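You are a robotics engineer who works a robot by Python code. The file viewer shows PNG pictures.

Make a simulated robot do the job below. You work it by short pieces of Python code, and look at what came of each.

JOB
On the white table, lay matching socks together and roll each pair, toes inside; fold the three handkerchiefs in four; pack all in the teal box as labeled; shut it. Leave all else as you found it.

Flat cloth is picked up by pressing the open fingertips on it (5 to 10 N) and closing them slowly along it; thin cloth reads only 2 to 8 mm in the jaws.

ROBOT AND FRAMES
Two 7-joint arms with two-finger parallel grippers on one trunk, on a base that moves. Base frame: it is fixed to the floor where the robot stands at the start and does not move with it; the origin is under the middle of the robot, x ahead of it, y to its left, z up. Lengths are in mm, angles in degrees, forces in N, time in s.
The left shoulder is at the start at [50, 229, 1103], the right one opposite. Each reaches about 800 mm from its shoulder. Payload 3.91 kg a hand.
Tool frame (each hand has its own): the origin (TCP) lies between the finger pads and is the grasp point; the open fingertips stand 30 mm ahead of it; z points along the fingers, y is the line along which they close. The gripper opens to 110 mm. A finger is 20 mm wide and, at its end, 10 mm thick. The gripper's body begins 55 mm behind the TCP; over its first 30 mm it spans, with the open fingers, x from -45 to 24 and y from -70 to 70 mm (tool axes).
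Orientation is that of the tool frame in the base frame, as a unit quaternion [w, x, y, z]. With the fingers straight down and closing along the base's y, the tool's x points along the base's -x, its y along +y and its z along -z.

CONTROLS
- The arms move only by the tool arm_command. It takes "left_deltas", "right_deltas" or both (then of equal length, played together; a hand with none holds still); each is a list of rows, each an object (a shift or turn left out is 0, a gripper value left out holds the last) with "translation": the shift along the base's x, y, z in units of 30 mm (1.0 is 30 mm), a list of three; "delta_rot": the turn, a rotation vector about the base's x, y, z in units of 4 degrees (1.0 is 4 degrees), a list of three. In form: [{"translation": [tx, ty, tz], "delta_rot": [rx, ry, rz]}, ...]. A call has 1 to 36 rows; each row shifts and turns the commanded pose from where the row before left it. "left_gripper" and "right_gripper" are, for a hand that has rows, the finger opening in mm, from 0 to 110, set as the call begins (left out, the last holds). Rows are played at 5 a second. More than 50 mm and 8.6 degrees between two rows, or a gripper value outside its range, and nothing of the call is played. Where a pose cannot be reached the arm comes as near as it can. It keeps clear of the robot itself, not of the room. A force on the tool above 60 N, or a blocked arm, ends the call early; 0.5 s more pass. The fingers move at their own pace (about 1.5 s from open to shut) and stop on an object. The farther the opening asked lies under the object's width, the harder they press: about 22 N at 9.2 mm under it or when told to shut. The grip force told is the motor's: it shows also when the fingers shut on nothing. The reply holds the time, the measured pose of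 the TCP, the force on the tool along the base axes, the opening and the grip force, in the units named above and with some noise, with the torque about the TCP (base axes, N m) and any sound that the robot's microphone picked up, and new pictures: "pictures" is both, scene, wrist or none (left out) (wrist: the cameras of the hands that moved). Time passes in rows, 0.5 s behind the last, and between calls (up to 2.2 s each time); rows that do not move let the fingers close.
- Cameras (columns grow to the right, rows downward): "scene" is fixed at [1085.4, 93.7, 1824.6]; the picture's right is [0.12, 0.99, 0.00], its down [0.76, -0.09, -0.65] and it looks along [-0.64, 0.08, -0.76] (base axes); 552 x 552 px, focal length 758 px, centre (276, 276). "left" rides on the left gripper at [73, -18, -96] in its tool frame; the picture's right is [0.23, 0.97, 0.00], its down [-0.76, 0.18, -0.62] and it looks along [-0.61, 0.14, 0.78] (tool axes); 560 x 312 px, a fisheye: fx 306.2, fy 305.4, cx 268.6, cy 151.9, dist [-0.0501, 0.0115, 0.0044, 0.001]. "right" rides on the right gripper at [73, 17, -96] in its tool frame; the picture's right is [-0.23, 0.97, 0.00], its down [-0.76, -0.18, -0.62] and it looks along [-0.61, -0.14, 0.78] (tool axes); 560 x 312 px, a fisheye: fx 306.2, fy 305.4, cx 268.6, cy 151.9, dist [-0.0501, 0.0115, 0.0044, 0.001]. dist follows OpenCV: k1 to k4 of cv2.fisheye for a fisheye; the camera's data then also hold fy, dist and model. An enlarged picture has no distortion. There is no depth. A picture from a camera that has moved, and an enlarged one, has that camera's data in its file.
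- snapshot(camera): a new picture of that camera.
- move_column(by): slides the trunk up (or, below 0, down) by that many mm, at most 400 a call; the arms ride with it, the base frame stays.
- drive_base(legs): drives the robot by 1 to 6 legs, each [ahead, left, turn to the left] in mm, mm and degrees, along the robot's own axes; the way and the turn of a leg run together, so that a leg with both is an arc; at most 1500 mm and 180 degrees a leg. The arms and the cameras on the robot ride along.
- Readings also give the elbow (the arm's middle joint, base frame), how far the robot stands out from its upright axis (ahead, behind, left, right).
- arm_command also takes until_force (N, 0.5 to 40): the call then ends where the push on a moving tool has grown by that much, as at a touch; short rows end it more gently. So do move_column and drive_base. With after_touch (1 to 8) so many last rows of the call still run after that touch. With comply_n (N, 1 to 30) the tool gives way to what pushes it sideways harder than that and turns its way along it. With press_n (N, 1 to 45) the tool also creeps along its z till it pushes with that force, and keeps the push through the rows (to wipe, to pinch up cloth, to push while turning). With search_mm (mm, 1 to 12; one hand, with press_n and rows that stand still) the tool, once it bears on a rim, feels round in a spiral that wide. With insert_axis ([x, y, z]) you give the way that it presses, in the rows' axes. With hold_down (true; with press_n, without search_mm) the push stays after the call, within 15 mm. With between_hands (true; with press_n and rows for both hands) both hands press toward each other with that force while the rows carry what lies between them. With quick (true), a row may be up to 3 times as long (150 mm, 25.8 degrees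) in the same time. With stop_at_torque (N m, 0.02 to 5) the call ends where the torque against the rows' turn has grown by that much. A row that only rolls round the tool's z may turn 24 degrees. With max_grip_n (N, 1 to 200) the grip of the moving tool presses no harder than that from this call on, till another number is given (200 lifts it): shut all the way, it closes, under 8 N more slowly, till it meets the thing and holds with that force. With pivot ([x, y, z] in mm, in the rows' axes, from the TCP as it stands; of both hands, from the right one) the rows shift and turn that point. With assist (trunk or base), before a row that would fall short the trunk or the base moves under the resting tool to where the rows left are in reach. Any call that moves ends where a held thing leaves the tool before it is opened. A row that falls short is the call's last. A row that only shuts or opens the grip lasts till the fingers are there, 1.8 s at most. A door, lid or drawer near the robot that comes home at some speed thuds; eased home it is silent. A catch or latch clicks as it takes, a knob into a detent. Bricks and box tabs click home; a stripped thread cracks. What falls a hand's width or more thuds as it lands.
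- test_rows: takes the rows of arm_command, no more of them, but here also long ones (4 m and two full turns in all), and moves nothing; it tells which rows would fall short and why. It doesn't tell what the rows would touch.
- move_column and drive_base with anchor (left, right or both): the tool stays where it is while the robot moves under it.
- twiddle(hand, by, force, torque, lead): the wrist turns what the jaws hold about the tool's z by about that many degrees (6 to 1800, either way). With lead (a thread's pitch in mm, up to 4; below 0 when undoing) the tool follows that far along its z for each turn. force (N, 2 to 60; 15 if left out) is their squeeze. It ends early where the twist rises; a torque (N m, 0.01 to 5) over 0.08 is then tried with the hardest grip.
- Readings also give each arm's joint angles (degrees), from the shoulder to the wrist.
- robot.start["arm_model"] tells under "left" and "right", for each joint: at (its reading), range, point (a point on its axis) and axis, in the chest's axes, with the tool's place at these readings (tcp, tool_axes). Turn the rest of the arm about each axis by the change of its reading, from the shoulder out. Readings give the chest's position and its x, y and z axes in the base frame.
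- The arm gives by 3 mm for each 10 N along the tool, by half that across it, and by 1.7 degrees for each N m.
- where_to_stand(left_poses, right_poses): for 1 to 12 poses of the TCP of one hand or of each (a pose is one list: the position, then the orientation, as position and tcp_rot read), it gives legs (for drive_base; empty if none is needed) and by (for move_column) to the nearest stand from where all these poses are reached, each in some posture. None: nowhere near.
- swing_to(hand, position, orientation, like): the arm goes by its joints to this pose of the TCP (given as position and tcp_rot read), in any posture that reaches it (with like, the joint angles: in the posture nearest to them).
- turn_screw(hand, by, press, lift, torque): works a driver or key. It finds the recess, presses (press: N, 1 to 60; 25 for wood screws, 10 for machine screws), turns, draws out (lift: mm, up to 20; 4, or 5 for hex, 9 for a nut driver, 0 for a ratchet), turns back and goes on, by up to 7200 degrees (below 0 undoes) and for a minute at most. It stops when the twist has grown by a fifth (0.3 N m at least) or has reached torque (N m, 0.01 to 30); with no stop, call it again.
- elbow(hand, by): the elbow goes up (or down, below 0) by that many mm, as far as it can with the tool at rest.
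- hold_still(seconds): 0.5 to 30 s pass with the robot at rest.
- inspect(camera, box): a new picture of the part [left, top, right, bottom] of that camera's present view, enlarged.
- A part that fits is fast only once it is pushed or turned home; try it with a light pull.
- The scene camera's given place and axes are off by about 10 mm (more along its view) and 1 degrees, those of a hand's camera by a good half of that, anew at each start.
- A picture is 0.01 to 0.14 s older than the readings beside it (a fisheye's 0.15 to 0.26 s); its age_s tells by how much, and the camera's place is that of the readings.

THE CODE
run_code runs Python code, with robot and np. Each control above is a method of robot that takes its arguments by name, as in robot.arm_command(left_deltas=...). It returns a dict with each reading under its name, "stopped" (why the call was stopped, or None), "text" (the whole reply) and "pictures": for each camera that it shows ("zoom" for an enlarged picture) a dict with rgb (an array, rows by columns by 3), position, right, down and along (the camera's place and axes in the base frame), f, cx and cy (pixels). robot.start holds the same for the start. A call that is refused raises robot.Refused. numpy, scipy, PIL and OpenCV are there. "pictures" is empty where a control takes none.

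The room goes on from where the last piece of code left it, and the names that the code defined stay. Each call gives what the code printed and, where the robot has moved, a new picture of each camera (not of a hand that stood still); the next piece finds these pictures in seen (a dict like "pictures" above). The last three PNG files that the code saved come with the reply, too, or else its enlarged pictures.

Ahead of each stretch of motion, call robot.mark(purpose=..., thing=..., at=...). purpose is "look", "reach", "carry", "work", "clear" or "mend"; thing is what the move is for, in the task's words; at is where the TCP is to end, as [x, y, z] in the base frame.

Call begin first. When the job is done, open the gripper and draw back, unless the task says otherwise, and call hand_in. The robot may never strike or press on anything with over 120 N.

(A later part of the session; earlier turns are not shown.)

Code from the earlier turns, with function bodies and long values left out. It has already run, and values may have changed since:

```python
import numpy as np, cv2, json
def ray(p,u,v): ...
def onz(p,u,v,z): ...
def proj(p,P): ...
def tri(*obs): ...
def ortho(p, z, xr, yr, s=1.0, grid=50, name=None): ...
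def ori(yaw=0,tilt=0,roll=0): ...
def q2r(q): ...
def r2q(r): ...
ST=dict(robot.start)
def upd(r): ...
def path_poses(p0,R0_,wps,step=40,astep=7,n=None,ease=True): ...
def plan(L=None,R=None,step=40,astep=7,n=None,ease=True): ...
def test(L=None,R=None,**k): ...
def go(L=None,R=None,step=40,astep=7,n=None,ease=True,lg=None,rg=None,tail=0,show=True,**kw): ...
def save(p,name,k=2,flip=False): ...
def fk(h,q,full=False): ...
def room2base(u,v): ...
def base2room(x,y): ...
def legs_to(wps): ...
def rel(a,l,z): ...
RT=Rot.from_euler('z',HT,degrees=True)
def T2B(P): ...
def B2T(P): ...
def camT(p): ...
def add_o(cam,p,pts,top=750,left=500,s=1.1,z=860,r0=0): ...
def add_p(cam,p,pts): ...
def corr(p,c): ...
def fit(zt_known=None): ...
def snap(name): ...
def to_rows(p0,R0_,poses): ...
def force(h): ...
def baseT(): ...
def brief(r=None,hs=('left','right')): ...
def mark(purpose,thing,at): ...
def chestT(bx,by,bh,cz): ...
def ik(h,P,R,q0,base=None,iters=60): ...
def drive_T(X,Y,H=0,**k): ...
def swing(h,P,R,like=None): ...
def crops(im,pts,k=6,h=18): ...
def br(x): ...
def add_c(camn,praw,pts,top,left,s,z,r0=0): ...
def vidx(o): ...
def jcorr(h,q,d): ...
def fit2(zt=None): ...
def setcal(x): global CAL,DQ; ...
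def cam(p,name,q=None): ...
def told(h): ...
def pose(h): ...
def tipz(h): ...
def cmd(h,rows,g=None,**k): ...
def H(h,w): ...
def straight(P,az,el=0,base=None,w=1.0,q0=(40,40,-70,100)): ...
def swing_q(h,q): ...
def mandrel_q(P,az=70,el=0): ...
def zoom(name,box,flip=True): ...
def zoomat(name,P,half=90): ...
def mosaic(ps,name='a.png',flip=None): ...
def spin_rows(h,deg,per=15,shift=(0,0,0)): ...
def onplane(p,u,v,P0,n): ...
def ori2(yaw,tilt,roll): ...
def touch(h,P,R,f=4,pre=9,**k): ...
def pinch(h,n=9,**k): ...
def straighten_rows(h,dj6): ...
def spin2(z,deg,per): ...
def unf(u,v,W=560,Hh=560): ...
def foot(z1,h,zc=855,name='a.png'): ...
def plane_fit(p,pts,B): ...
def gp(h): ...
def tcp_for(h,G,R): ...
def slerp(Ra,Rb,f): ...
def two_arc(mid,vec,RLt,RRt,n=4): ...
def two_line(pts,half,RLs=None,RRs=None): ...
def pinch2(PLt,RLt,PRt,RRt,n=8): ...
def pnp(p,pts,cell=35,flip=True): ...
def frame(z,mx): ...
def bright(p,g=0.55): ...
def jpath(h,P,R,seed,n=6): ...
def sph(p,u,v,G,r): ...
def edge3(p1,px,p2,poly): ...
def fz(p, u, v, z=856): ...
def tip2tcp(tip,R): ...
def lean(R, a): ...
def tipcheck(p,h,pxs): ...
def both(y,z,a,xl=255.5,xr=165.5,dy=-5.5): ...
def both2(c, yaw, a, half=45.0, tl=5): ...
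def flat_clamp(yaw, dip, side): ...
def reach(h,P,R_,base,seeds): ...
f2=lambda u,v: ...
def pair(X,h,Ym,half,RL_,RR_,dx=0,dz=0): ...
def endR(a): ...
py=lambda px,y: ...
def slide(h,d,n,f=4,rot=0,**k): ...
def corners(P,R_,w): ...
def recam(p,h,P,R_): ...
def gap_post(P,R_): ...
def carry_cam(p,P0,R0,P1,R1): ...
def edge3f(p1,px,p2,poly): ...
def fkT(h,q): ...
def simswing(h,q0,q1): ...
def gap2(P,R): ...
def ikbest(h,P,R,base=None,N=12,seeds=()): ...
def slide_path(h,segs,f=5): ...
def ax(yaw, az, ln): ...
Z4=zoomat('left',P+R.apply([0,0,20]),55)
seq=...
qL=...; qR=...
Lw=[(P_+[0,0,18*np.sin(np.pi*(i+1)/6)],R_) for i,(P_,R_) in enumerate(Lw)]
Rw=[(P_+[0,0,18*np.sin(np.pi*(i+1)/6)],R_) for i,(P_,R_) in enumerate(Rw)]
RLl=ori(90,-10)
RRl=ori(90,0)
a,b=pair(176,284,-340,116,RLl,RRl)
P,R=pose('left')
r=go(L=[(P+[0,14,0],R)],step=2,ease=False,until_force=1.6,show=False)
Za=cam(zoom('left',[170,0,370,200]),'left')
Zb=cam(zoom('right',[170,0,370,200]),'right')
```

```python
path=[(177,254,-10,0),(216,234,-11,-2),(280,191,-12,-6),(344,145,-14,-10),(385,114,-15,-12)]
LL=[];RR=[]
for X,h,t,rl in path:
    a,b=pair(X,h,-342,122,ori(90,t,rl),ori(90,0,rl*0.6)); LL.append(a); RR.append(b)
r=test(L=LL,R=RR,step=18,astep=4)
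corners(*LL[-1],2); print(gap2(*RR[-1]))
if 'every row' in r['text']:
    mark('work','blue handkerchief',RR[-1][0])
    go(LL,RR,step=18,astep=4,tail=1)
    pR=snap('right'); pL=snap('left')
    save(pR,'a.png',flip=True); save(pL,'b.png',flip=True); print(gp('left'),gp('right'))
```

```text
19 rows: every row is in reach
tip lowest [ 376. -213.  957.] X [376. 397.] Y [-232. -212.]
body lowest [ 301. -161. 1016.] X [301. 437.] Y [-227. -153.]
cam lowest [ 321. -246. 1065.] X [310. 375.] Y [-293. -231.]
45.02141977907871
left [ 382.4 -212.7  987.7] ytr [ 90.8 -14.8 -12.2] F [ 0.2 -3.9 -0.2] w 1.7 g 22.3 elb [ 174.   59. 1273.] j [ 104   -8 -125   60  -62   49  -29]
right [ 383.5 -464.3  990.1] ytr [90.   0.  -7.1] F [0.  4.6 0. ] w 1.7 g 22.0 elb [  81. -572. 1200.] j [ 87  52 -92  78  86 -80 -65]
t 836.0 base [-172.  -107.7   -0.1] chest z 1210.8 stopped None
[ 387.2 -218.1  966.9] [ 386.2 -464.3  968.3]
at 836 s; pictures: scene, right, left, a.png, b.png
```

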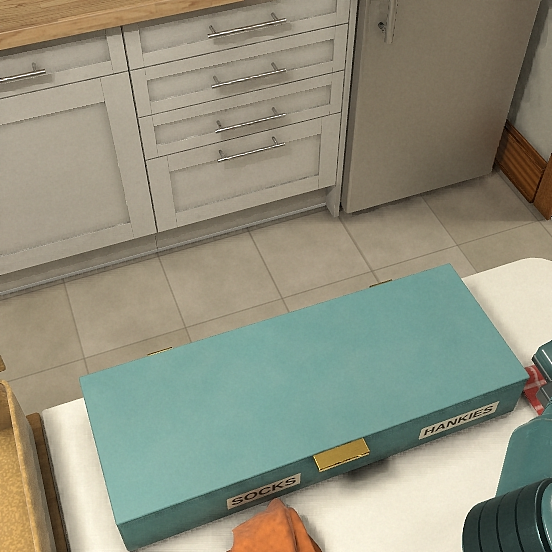

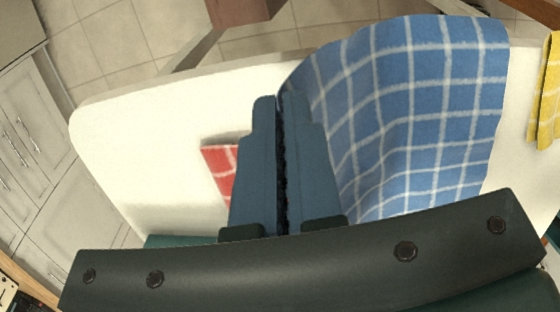

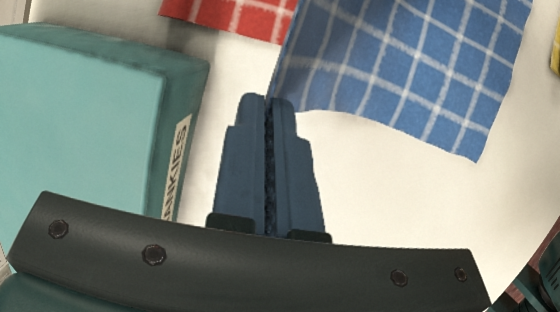

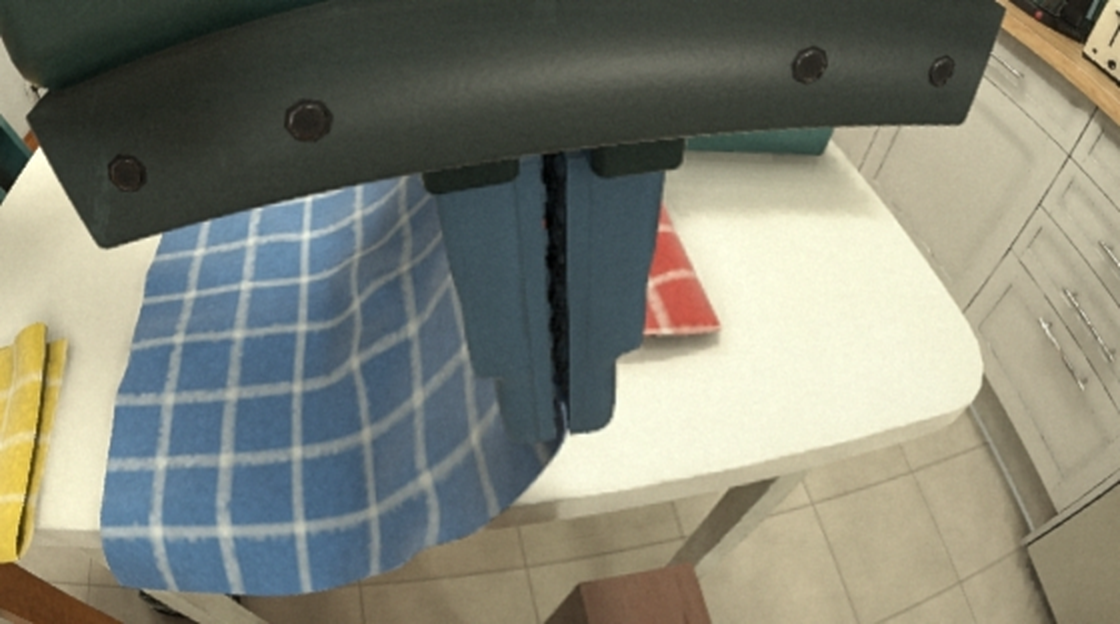

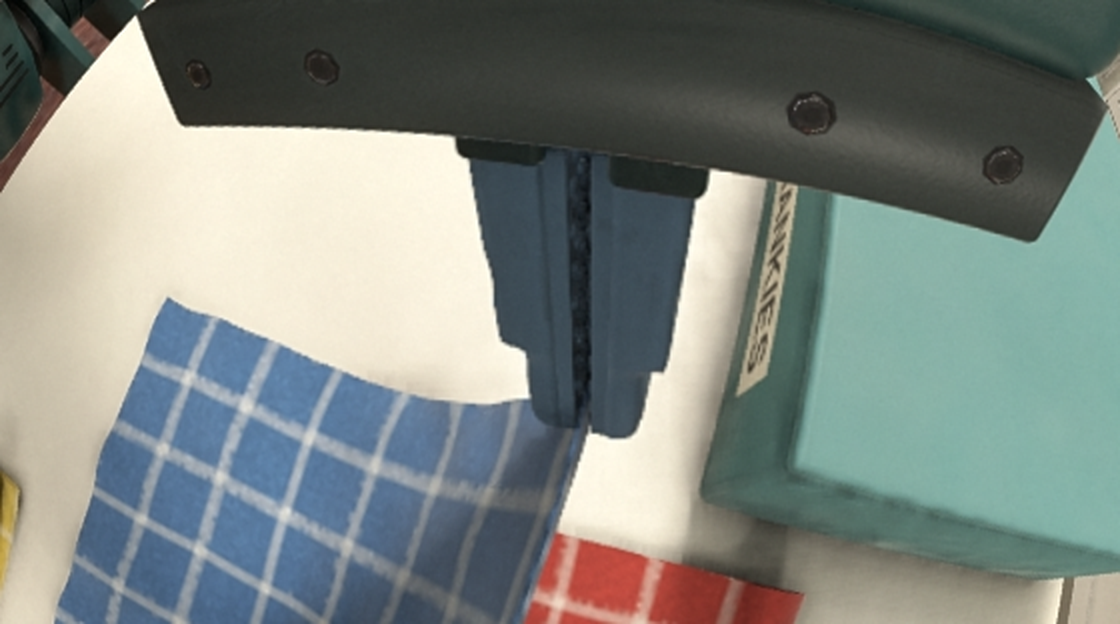

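```python
for u,z in [((121,586),845),((102,530),855),((117,402),856),((145,290),856),((162,237),856),((240,595),848),((380,573),856)]: print('R',u,fz(pR,*u,z=z).round())
for u in [(168,298),(145,357),(105,440),(92,490),(55,620),(275,343),(400,395)]: print('L',u,fz(pL,*u).round())
print('yellow',[fz(pR,*u,z=860).round() for u in [(66,342),(25,555)]])
print(corners(*pose('right'),2))
```

```text
R (121, 586) [ 202. -466.  845.]
R (102, 530) [ 195. -443.  855.]
R (117, 402) [ 193. -376.  856.]
R (145, 290) [ 193. -301.  856.]
R (162, 237) [ 193. -256.  856.]
R (240, 595) [ 265. -470.  848.]
R (380, 573) [ 328. -466.  856.]
L (168, 298) [ 190. -215.  856.]
L (145, 357) [ 193. -246.  856.]
L (105, 440) [ 189. -291.  856.]
L (92, 490) [ 191. -316.  856.]
L (55, 620) [ 189. -388.  856.]
L (275, 343) [ 257. -214.  856.]
L (400, 395) [ 320. -216.  856.]
yellow [array([ 147., -336.,  860.]), array([ 152., -459.,  860.])]
tip lowest [ 376. -474.  959.] X [376. 398.] Y [-474. -454.]
body lowest [ 307. -488. 1036.] X [307. 446.] Y [-488. -419.]
cam lowest [ 330. -562. 1059.] X [323. 384.] Y [-562. -514.]
None
at 836 s; pictures: none, as the robot has not moved
```

```python
path=[(342,117,-343,-14,-14,-10),(298,101,-343.5,-12,-18,-16),(263,69,-344,-10,-23,-22),(238,38,-344,-8,-27,-27)]
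LL=[];RR=[]
for X,h,Ym,t,rl,rr in path:
    a,b=pair(X,h,Ym,121,ori(90,t,rl),ori(90,0,rr)); LL.append(a); RR.append(b)
fa,fb=pair(217,20,-344,121,ori(90,-7,-28),ori(90,0,-28))
r=test(L=LL+[fa],R=RR+[fb],step=16,astep=4)
corners(*fa,2); corners(*fb,2); print([round(gap2(*w)) for w in RR])
if 'every row' in r['text']:
    mark('work','blue handkerchief',RR[-1][0])
    go(LL,RR,step=16,astep=4,tail=1)
    pR=snap('right'); pL=snap('left')
    save(pR,'a.png',flip=True); save(pL,'b.png',flip=True); print(gp('left'),gp('right'))
```

```text
17 rows: every row is in reach
tip lowest [ 211. -215.  862.] X [211. 230.] Y [-234. -213.]
body lowest [ 119. -174.  904.] X [119. 243.] Y [-243. -166.]
cam lowest [ 132. -265.  945.] X [108. 180.] Y [-312. -256.]
tip lowest [ 211. -455.  863.] X [211. 230.] Y [-475. -455.]
body lowest [ 119. -420.  910.] X [119. 243.] Y [-489. -420.]
cam lowest [ 132. -515.  940.] X [108. 180.] Y [-563. -515.]
[50, 53, 74, 99]
left [ 226.7 -220.1  912.2] ytr [ 90.4  -7.3 -26.3] F [ 0.   0.6 -0.5] w 1.7 g 21.5 elb [ 174.   42. 1254.] j [ 100  -11 -123   97 -116   59   33]
right [ 227.8 -465.5  913.1] ytr [ 89.9  -0.4 -27.1] F [0.5 0.8 0.1] w 1.9 g 22.5 elb [ -71. -644. 1194.] j [  76   83 -103  125   49  -53  -34]
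t 839.8 base [-172.  -107.7   -0.1] chest z 1211.5 stopped None
[ 236.5 -222.6  892.6] [ 237.8 -465.6  893.6]
at 840 s; pictures: scene, right, left, a.png, b.png
```

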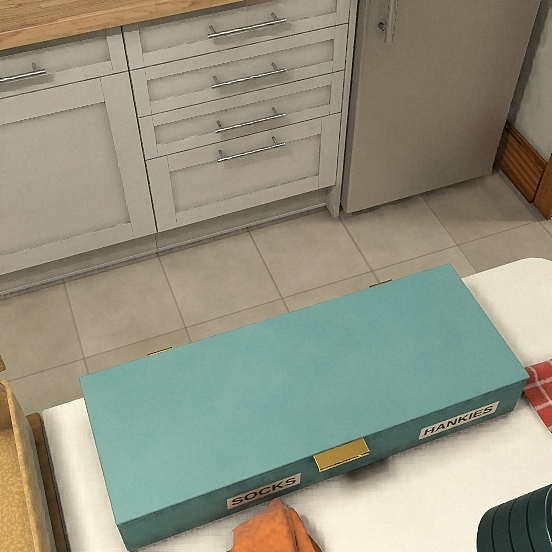

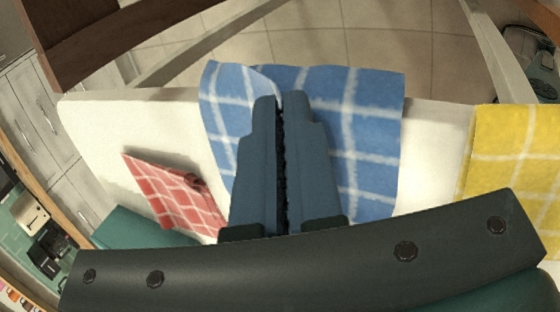

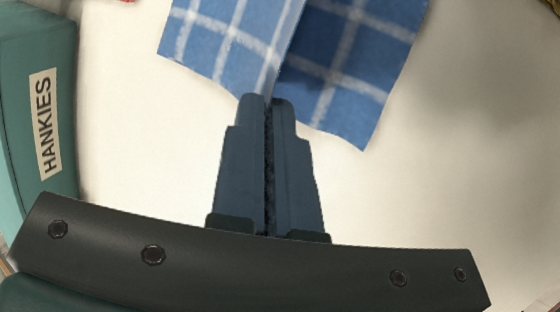

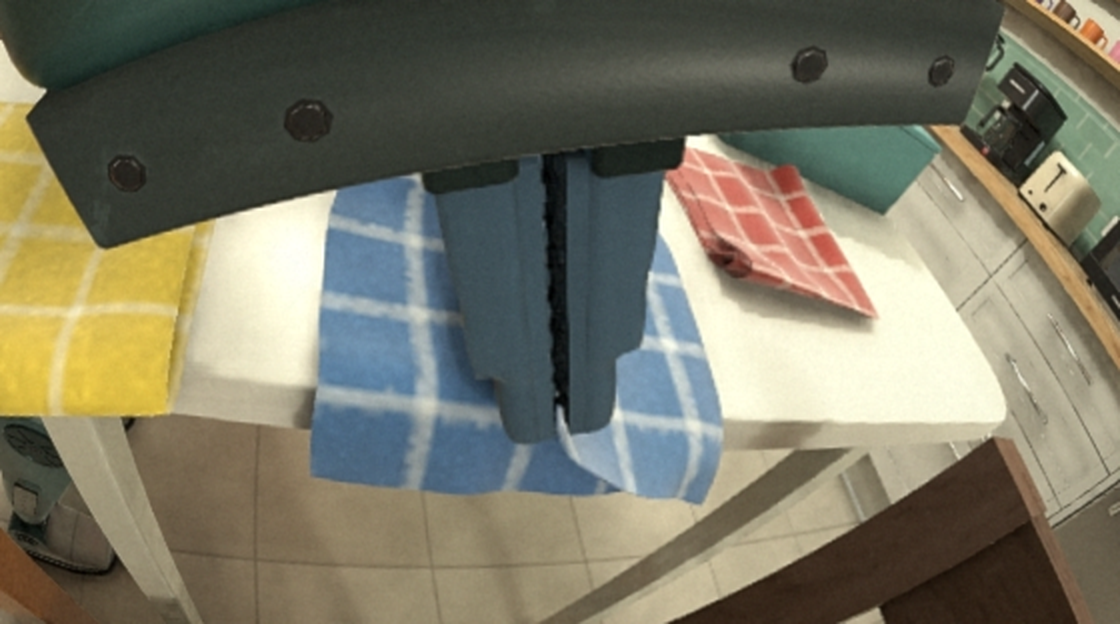

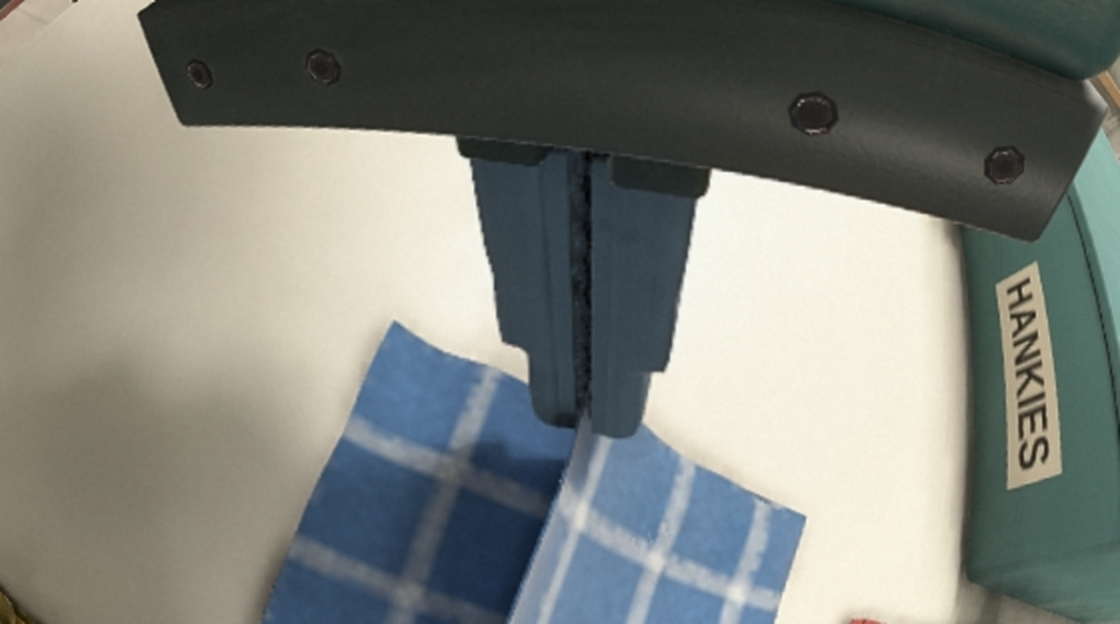

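```python
for u,z in [((311,476),845),((318,385),855),((332,200),856),((722,420),860),((660,235),860),((702,503),848)]: print('R',u,fz(pR,*u,z=z).round())
for u,z in [((395,321),857),((345,430),856),((266,615),856),((806,517),860),((778,620),860),((490,367),856)]: print('L',u,fz(pL,*u,z=z).round())
```

```text
R (311, 476) [ 188. -466.  845.]
R (318, 385) [ 189. -443.  855.]
R (332, 200) [ 189. -366.  856.]
R (722, 420) [ 325. -448.  860.]
R (660, 235) [ 335. -349.  860.]
R (702, 503) [ 314. -475.  848.]
L (395, 321) [ 188. -215.  857.]
L (345, 430) [ 188. -248.  856.]
L (266, 615) [ 188. -302.  856.]
L (806, 517) [ 333. -219.  860.]
L (778, 620) [ 330. -256.  860.]
L (490, 367) [ 217. -214.  856.]
at 840 s; pictures: none, as the robot has not moved
```

```python
fa,fb=pair(213,20,-344,120.5,ori(90,-7,-28),ori(90,0,-28),dx=1.5)
mark('work','blue handkerchief',fb[0])
go([fa],[fb],step=9,astep=3,tail=1,show=False); print(gp('left'),gp('right'))
pR=snap('right'); pL=snap('left')
save(pR,'a.png',flip=True); save(pL,'b.png',flip=True); brief()
```

```text
[ 214.7 -222.7  874.4] [ 211.4 -465.2  874.7]
left [ 204.5 -220.4  893.7] ytr [ 90.1  -6.9 -27.8] F [-0.   1.1 -0.5] w 1.7 g 22.1 elb [ 179.   47. 1215.] j [  93  -10 -120   99 -124   67   35]
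right [ 201.2 -465.1  894.1] ytr [ 90.   -0.2 -27.7] F [ 0.5 -0.   0.1] w 1.9 g 21.7 elb [ -86. -647. 1194.] j [  72   86 -106  128   41  -50  -29]
t 841.3 base [-172.  -107.7   -0.1] chest z 1211.1 stopped None
at 842 s; pictures: scene, right, left, a.png, b.png
```

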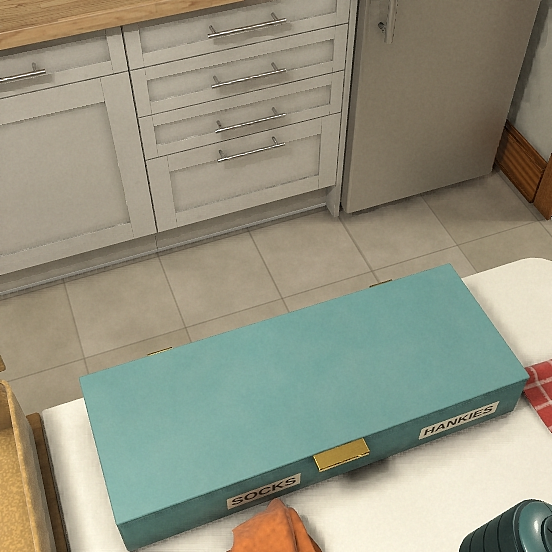

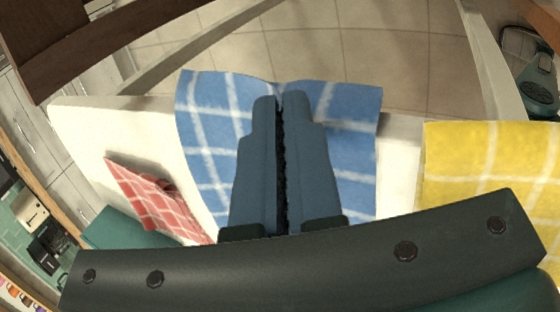

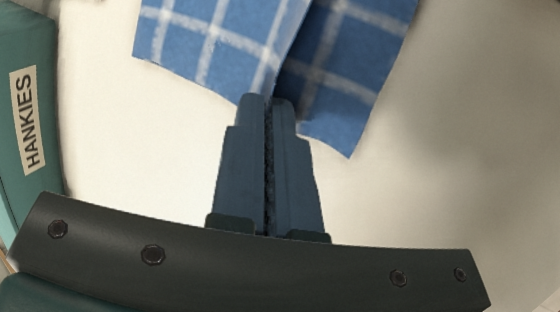

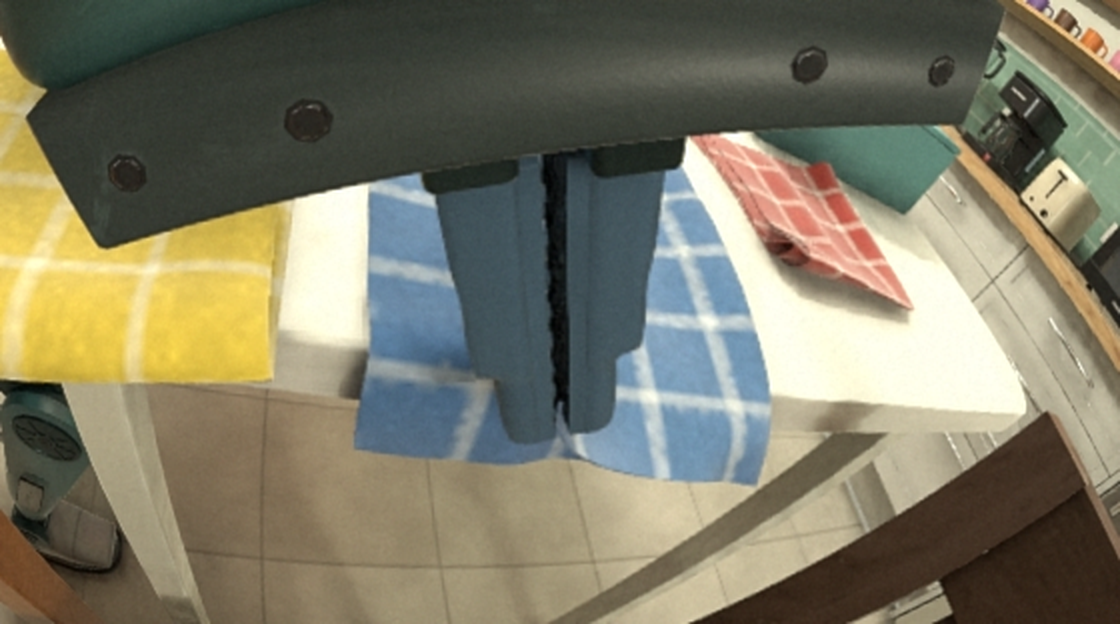

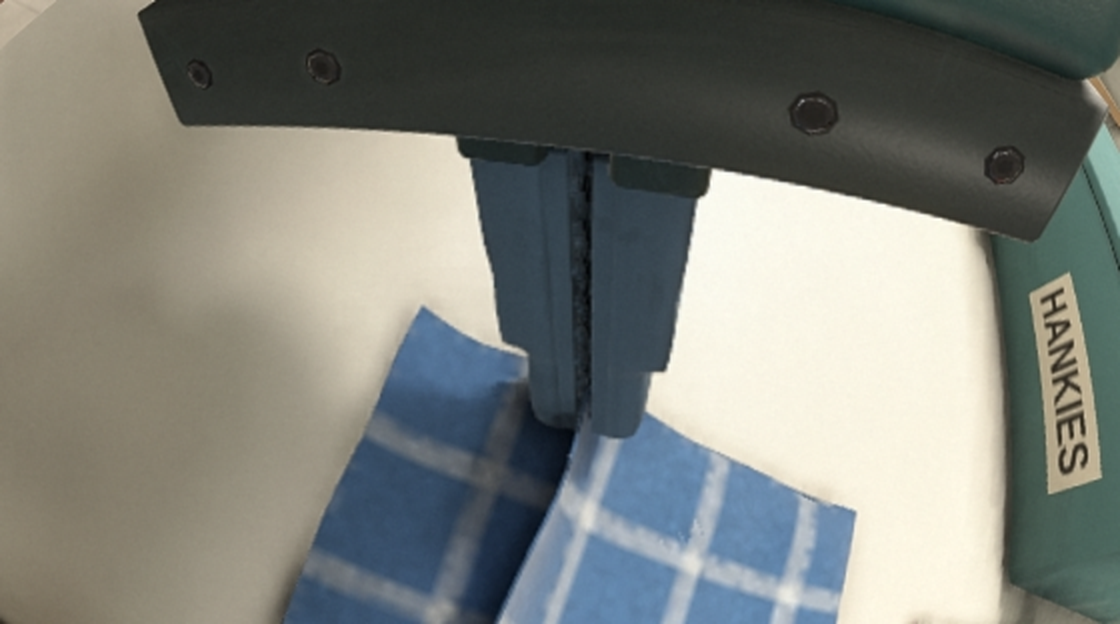

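```python
for u,z in [((356,448),845),((370,345),855),((369,190),856),((772,410),860),((690,180),860),((756,484),848)]: print('R',u,fz(pR,*u,z=z).round())
for u,z in [((423,306),857),((368,422),856),((285,620),856),((855,512),860),((838,620),860)]: print('L',u,fz(pL,*u,z=z).round())
```

```text
R (356, 448) [ 171. -466.  845.]
R (370, 345) [ 173. -442.  855.]
R (369, 190) [ 172. -380.  856.]
R (772, 410) [ 305. -455.  860.]
R (690, 180) [ 328. -319.  860.]
R (756, 484) [ 296. -477.  848.]
L (423, 306) [ 172. -216.  857.]
L (368, 422) [ 172. -248.  856.]
L (285, 620) [ 172. -298.  856.]
L (855, 512) [ 319. -217.  860.]
L (838, 620) [ 320. -254.  860.]
at 842 s; pictures: none, as the robot has not moved
```

```python
Za=cam(zoom('left',[120,0,260,140]),'left'); Zb=cam(zoom('right',[165,40,295,170]),'right'); mosaic([Za,Zb],'a.png')
for z in (858,864):
    print('z',z)
    print(' L top stripes',[fz(pL,*u,z=z).round() for u in [(720,455),(808,500),(855,512)]])
    print(' L top stripes2',[fz(pL,*u,z=z).round() for u in [(690,562),(788,595),(838,610)]])
    print(' R top stripes',[fz(pR,*u,z=z).round() for u in [(652,398),(735,405),(772,410)]],[fz(pR,*u,z=z).round() for u in [(708,321),(752,322)]])
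print(' L low',[fz(pL,*u,z=856).round() for u in [(368,422),(487,483),(305,565),(440,605)]])
```

```text
z 858
 L top stripes [array([ 262., -218.,  858.]), array([ 299., -219.,  858.]), array([ 322., -217.,  858.])]
 L top stripes2 [array([ 261., -250.,  858.]), array([ 298., -250.,  858.]), array([ 321., -251.,  858.])]
 R top stripes [array([ 255., -451.,  858.]), array([ 290., -452.,  858.]), array([ 308., -453.,  858.])] [array([ 295., -415.,  858.]), array([ 321., -411.,  858.])]
z 864
 L top stripes [array([ 258., -220.,  864.]), array([ 293., -222.,  864.]), array([ 315., -219.,  864.])]
 L top stripes2 [array([ 257., -251.,  864.]), array([ 292., -252.,  864.]), array([ 315., -252.,  864.])]
 R top stripes [array([ 249., -456.,  864.]), array([ 282., -456.,  864.]), array([ 299., -457.,  864.])] [array([ 287., -421.,  864.]), array([ 312., -417.,  864.])]
 L low [array([ 172., -248.,  856.]), array([ 203., -249.,  856.]), array([ 172., -284.,  856.]), array([ 203., -281.,  856.])]
at 842 s; pictures: a.png
```

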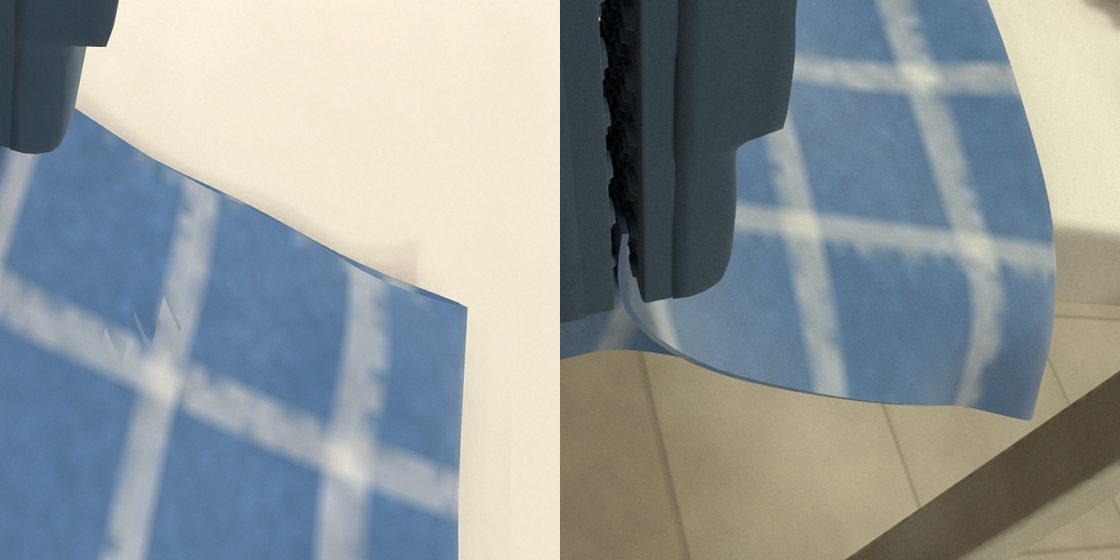

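```python
PL,RL=pose('left'); PR,RR_=pose('right')
Lw=[(PL+[-20,2,3],RL),(PL+[-28,8,32],ori(90,-7,-22)),(tip2tcp([215,-170,975],ori(85,-20,-5)),ori(85,-20,-5))]
Rw=[(PR+[-20,-2,3],RR_),(PR+[-26,-8,34],ori(85,0,-20)),(tip2tcp([215,-478,950],lean(ori(40,0),25)),lean(ori(40,0),25))]
r=test(L=Lw,R=Rw,step=16,astep=6)
if 'every row' in r['text']:
    mark('clear','blue handkerchief',Rw[-1][0])
    upd(robot.arm_command(left_deltas=[{}]*2,right_deltas=[{}]*2,left_gripper=20,right_gripper=20))
    go(Lw,Rw,step=16,astep=6,tail=1)
    pR=snap('right'); pL=snap('left')
    save(pR,'a.png',flip=True); save(pL,'b.png',flip=True)
```

```text
16 rows: every row is in reach
left [ 213.6 -159.8 1004.4] ytr [ 84.5 -20.3  -5.5] F [0.6 1.  0.1] w 19.7 g 0.2 elb [ 175.  196. 1252.] j [  99   18 -105  108  -90   56   -4]
right [ 216.3 -493.3  977.2] ytr [36.6 16.5 19.6] F [ 0.6 -0.4 -0.5] w 19.7 g 0.0 elb [ -73. -645. 1202.] j [ 80  84 -91 102 112 -74 -28]
t 846.1 base [-172.  -107.7   -0.1] chest z 1211.5 stopped None
at 846 s; pictures: scene, right, left, a.png, b.png
```

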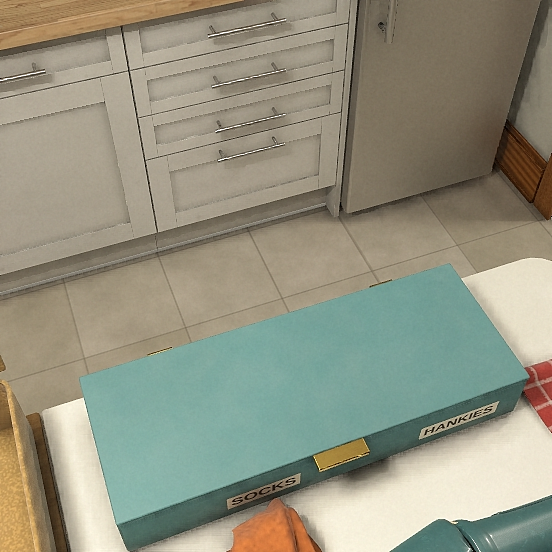

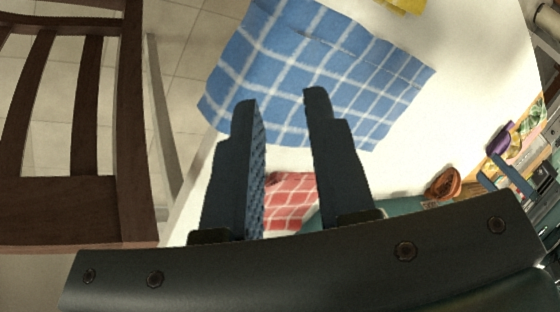

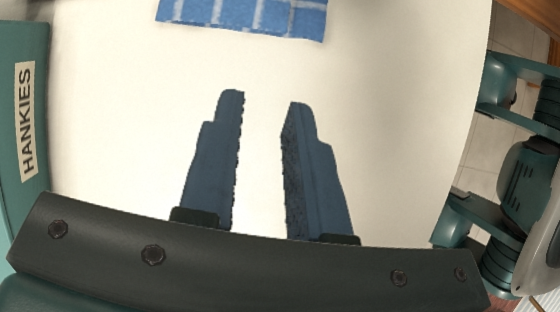

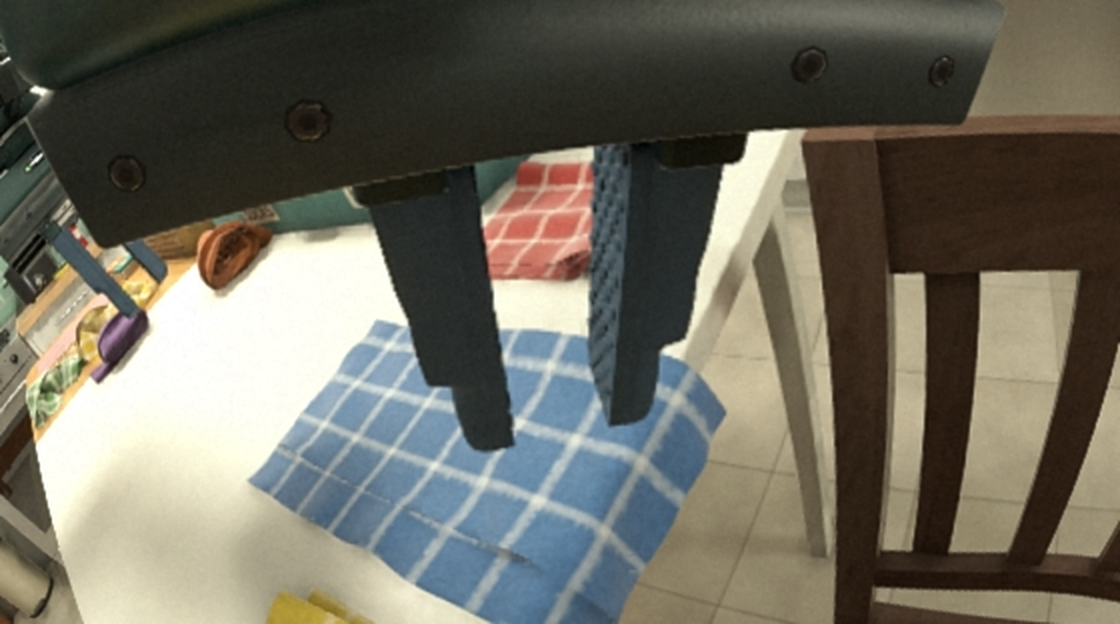

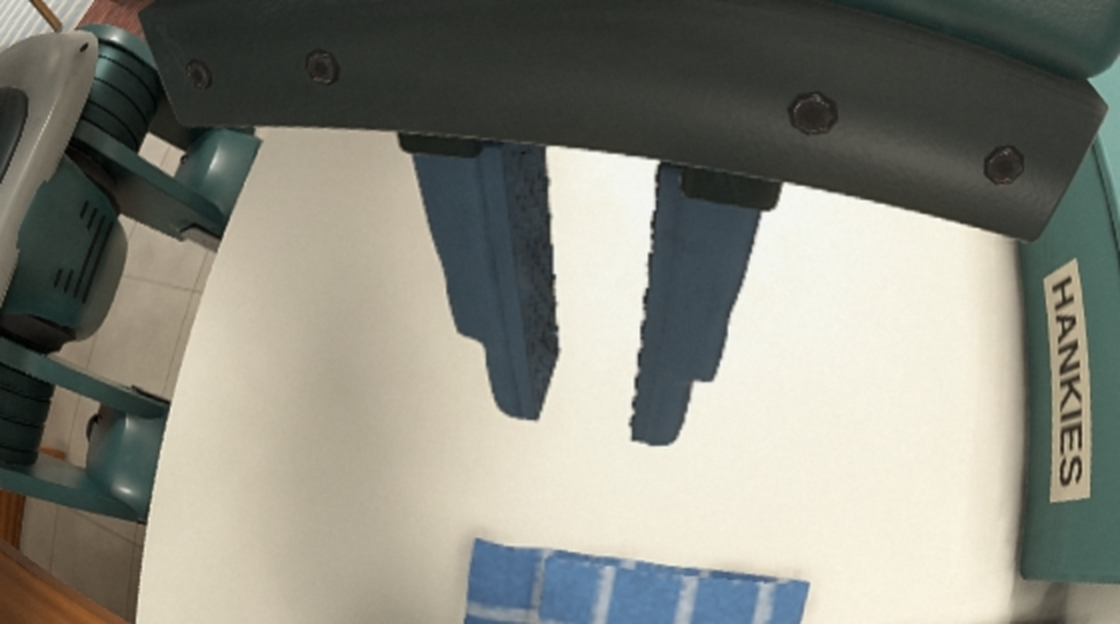

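```python
Za=cam(zoom('left',[240,0,340,100]),'left'); Zb=cam(zoom('right',[230,0,350,120]),'right'); mosaic([Za,Zb],'a.png')
print('L',[fz(pL,*u,z=857).round() for u in [(476,540),(546,549),(612,560),(690,570),(768,577),(809,582)]])
print('R',[fz(pR,*u,z=857).round() for u in [(249,481),(280,446),(412,513),(525,560),(470,612),(372,552),(378,321),(660,352)]])
```

```text
L [array([ 174., -219.,  857.]), array([ 204., -217.,  857.]), array([ 232., -217.,  857.]), array([ 267., -218.,  857.]), array([ 302., -218.,  857.]), array([ 323., -220.,  857.])]
R [array([ 179., -209.,  857.]), array([ 211., -213.,  857.]), array([ 207., -355.,  857.]), array([ 205., -425.,  857.]), array([ 176., -415.,  857.]), array([ 181., -347.,  857.]), array([ 327., -209.,  857.]), array([ 321., -434.,  857.])]
at 846 s; pictures: a.png
```

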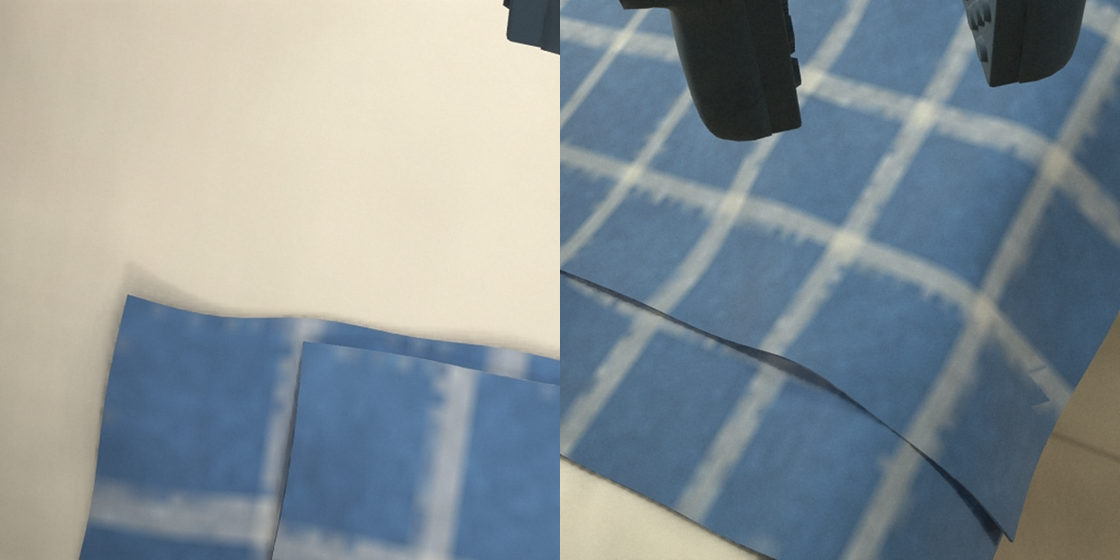

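```python
print([k for k in ST if 'torque' in k])
RLl=ori(90,-12,0); RRl=ori(90,0,0)
w0=50
aL=tip2tcp([182+w0/2,-258,864],RLl); aR=tip2tcp([183+w0/2,-412,862],RRl)
Lw=[(aL+[0,8,40],RLl),(aL+[0,0,8],RLl)]; Rw=[(aR+[0,-15,45],ori(80,4,0)),(aR+[0,0,8],RRl)]
r=test(L=Lw,R=Rw,step=20,astep=6)
corners(*Lw[-1],w0); corners(*Rw[-1],w0)
if 'every row' in r['text']:
    mark('mend','blue handkerchief',aR)
    go(Lw,Rw,step=20,astep=6,lg=w0,rg=w0,tail=2)
    pR=snap('right'); pL=snap('left')
    save(pR,'a.png',flip=True); save(pL,'b.png',flip=True)
    print({k:ST[k] for k in ST if 'torque' in k})
```

```text
['left_wrist_torque', 'right_wrist_torque']
12 rows: every row is in reach
tip lowest [ 242. -248.  870.] X [172. 242.] Y [-268. -248.]
body lowest [ 277. -196.  946.] X [137. 277.] Y [-264. -196.]
cam lowest [ 217. -285.  985.] X [162. 217.] Y [-332. -275.]
tip lowest [ 243. -402.  870.] X [173. 243.] Y [-422. -402.]
body lowest [ 278. -367.  955.] X [138. 278.] Y [-436. -367.]
cam lowest [ 218. -462.  975.] X [163. 218.] Y [-510. -462.]
left [ 207.5 -250.9  900.3] ytr [ 90.3 -12.2   0.2] F [0.4 0.9 0.4] w 49.8 g 0.1 elb [ 182.   68. 1189.] j [  87   -6 -110   83  -90   58   -1]
right [ 207.4 -409.2  898.8] ytr [89.6 -0.6 -0.1] F [-0.3 -0.   0. ] w 49.8 g 0.0 elb [  13. -617. 1181.] j [  79   67 -102  116   76  -74  -39]
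t 849.1 base [-172.  -107.7   -0.1] chest z 1210.5 stopped None
{'left_wrist_torque': [0.15, -0.02, 0.0], 'right_wrist_torque': [-0.01, 0.03, -0.01]}
at 849 s; pictures: scene, right, left, a.png, b.png
```

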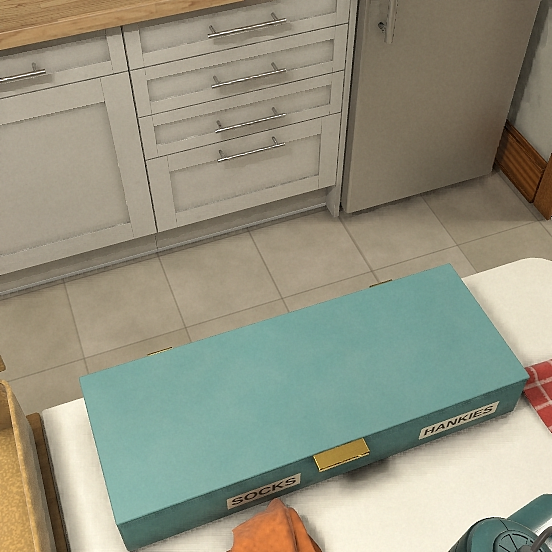

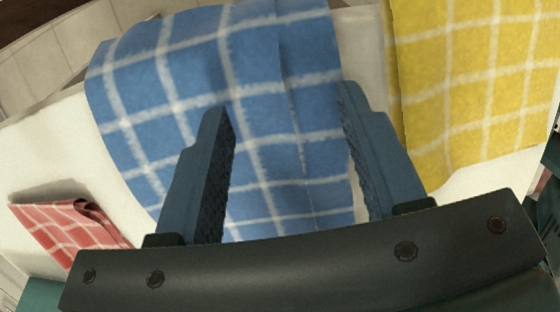

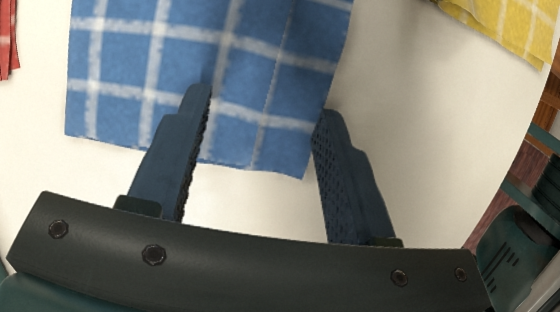

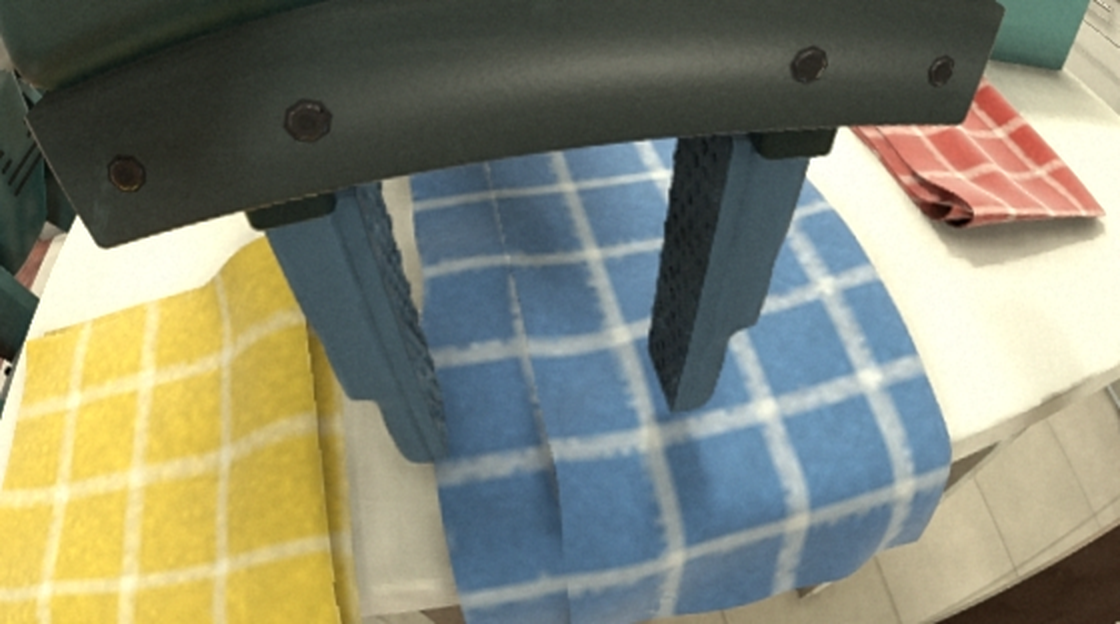

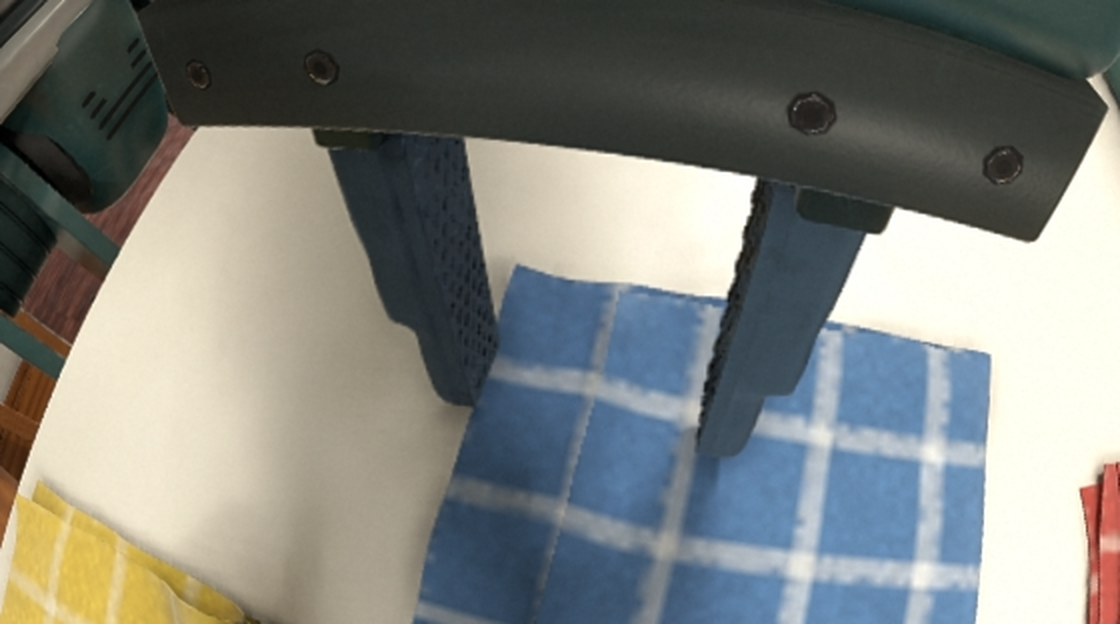

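```python
print('L',[fz(pL,*u,z=856).round() for u in [(478,405),(450,485),(590,410),(565,510)]], fz(pL,470,405,z=873).round(1))
print('R',[fz(pR,*u,z=856).round() for u in [(438,480),(432,400),(552,455),(535,400)]], fz(pR,440,460,z=869).round(1))
T0={h:np.array(ST[h+'_wrist_torque']) for h in ('left','right')}
PL,RL=pose('left'); PR,RR_=pose('right')
go([(PL+[1,0,-11],RL)],[(PR+[1,0,-11],ori(90,0,0))],step=6,ease=False,show=False)
upd(robot.arm_command(left_deltas=[{}]*6,right_deltas=[{}]*6,press_n=6)); brief()
for h in ('left','right'): print(h,RT.inv().apply(np.array(ST[h+'_wrist_torque'])-T0[h]).round(3).tolist())
```

```text
L [array([ 175., -260.,  856.]), array([ 174., -283.,  856.]), array([ 205., -255.,  856.]), array([ 205., -282.,  856.])] [ 178.7 -265.   873. ]
R [array([ 175., -415.,  856.]), array([ 176., -392.,  856.]), array([ 205., -414.,  856.]), array([ 204., -398.,  856.])] [ 178.  -416.5  869. ]
left [ 208.5 -252.   886.8] ytr [ 90.2 -12.3  -0.2] F [-0.2  1.9  7.2] w 49.6 g 0.0 elb [ 181.   64. 1181.] j [  86   -7 -111   81  -92   57   -1]
right [ 208.2 -409.2  882.6] ytr [90.  -0.  -0.1] F [-0.7 -0.9  5.2] w 49.8 g 0.1 elb [  14. -614. 1175.] j [  77   66 -102  114   75  -72  -40]
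t 851.4 base [-172.  -107.7   -0.1] chest z 1210.7 stopped None
left [0.098, -0.148, 0.03]
right [0.0, -0.082, -0.01]
at 851 s; pictures: scene, right, left
```

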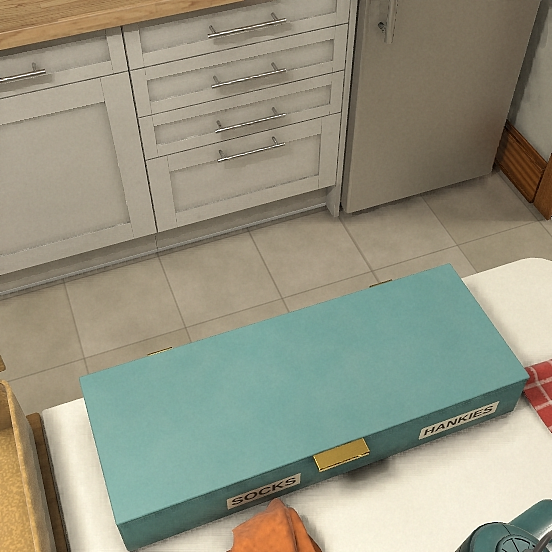

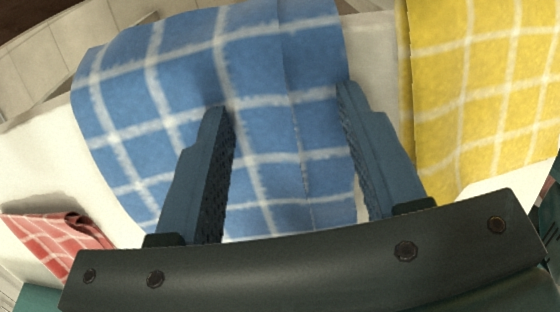

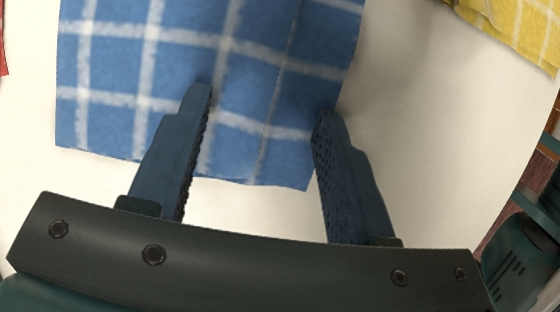

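```python
def rrow(axisT,deg,n=1,d=(0,0,0)):
    P0=np.zeros(3); dB=(np.array(T2B(np.array(d,float)))-np.array(T2B(P0)))/30/n
    return [{'translation':[float(v) for v in dB],'delta_rot':[float(v) for v in RT.apply(np.array(axisT,float))*deg/4/n]}]*n
upd(robot.arm_command(left_deltas=rrow([0,1,0],-1.5,1,(1,0,0))+[{}]*4,right_deltas=rrow([0,1,0],-1.1,1,(1,0,0))+[{}]*4,press_n=6)); brief()
for h in ('left','right'): print(h,RT.inv().apply(np.array(ST[h+'_wrist_torque'])-T0[h]).round(3).tolist())
Za=zoomat('left',[200,-255,856],75); Zb=zoomat('right',[200,-410,856],75); mosaic([Za,Zb],'a.png')
```

```text
left [ 208.9 -252.9  886.8] ytr [ 90.  -12.1  -0.8] F [-1.1  1.2  6.7] w 49.8 g 0.0 elb [ 181.   63. 1182.] j [  86   -7 -112   82  -92   57   -1]
right [ 208.6 -409.   882.7] ytr [90.  -0.4 -0.7] F [-1.4 -0.3  4.9] w 50.0 g 0.9 elb [  14. -615. 1175.] j [  77   66 -102  115   74  -72  -39]
t 852.6 base [-172.  -107.7   -0.1] chest z 1210.6 stopped None
left [0.055, 0.141, -0.01]
right [0.011, 0.172, 0.01]
at 853 s; pictures: scene, a.png
```

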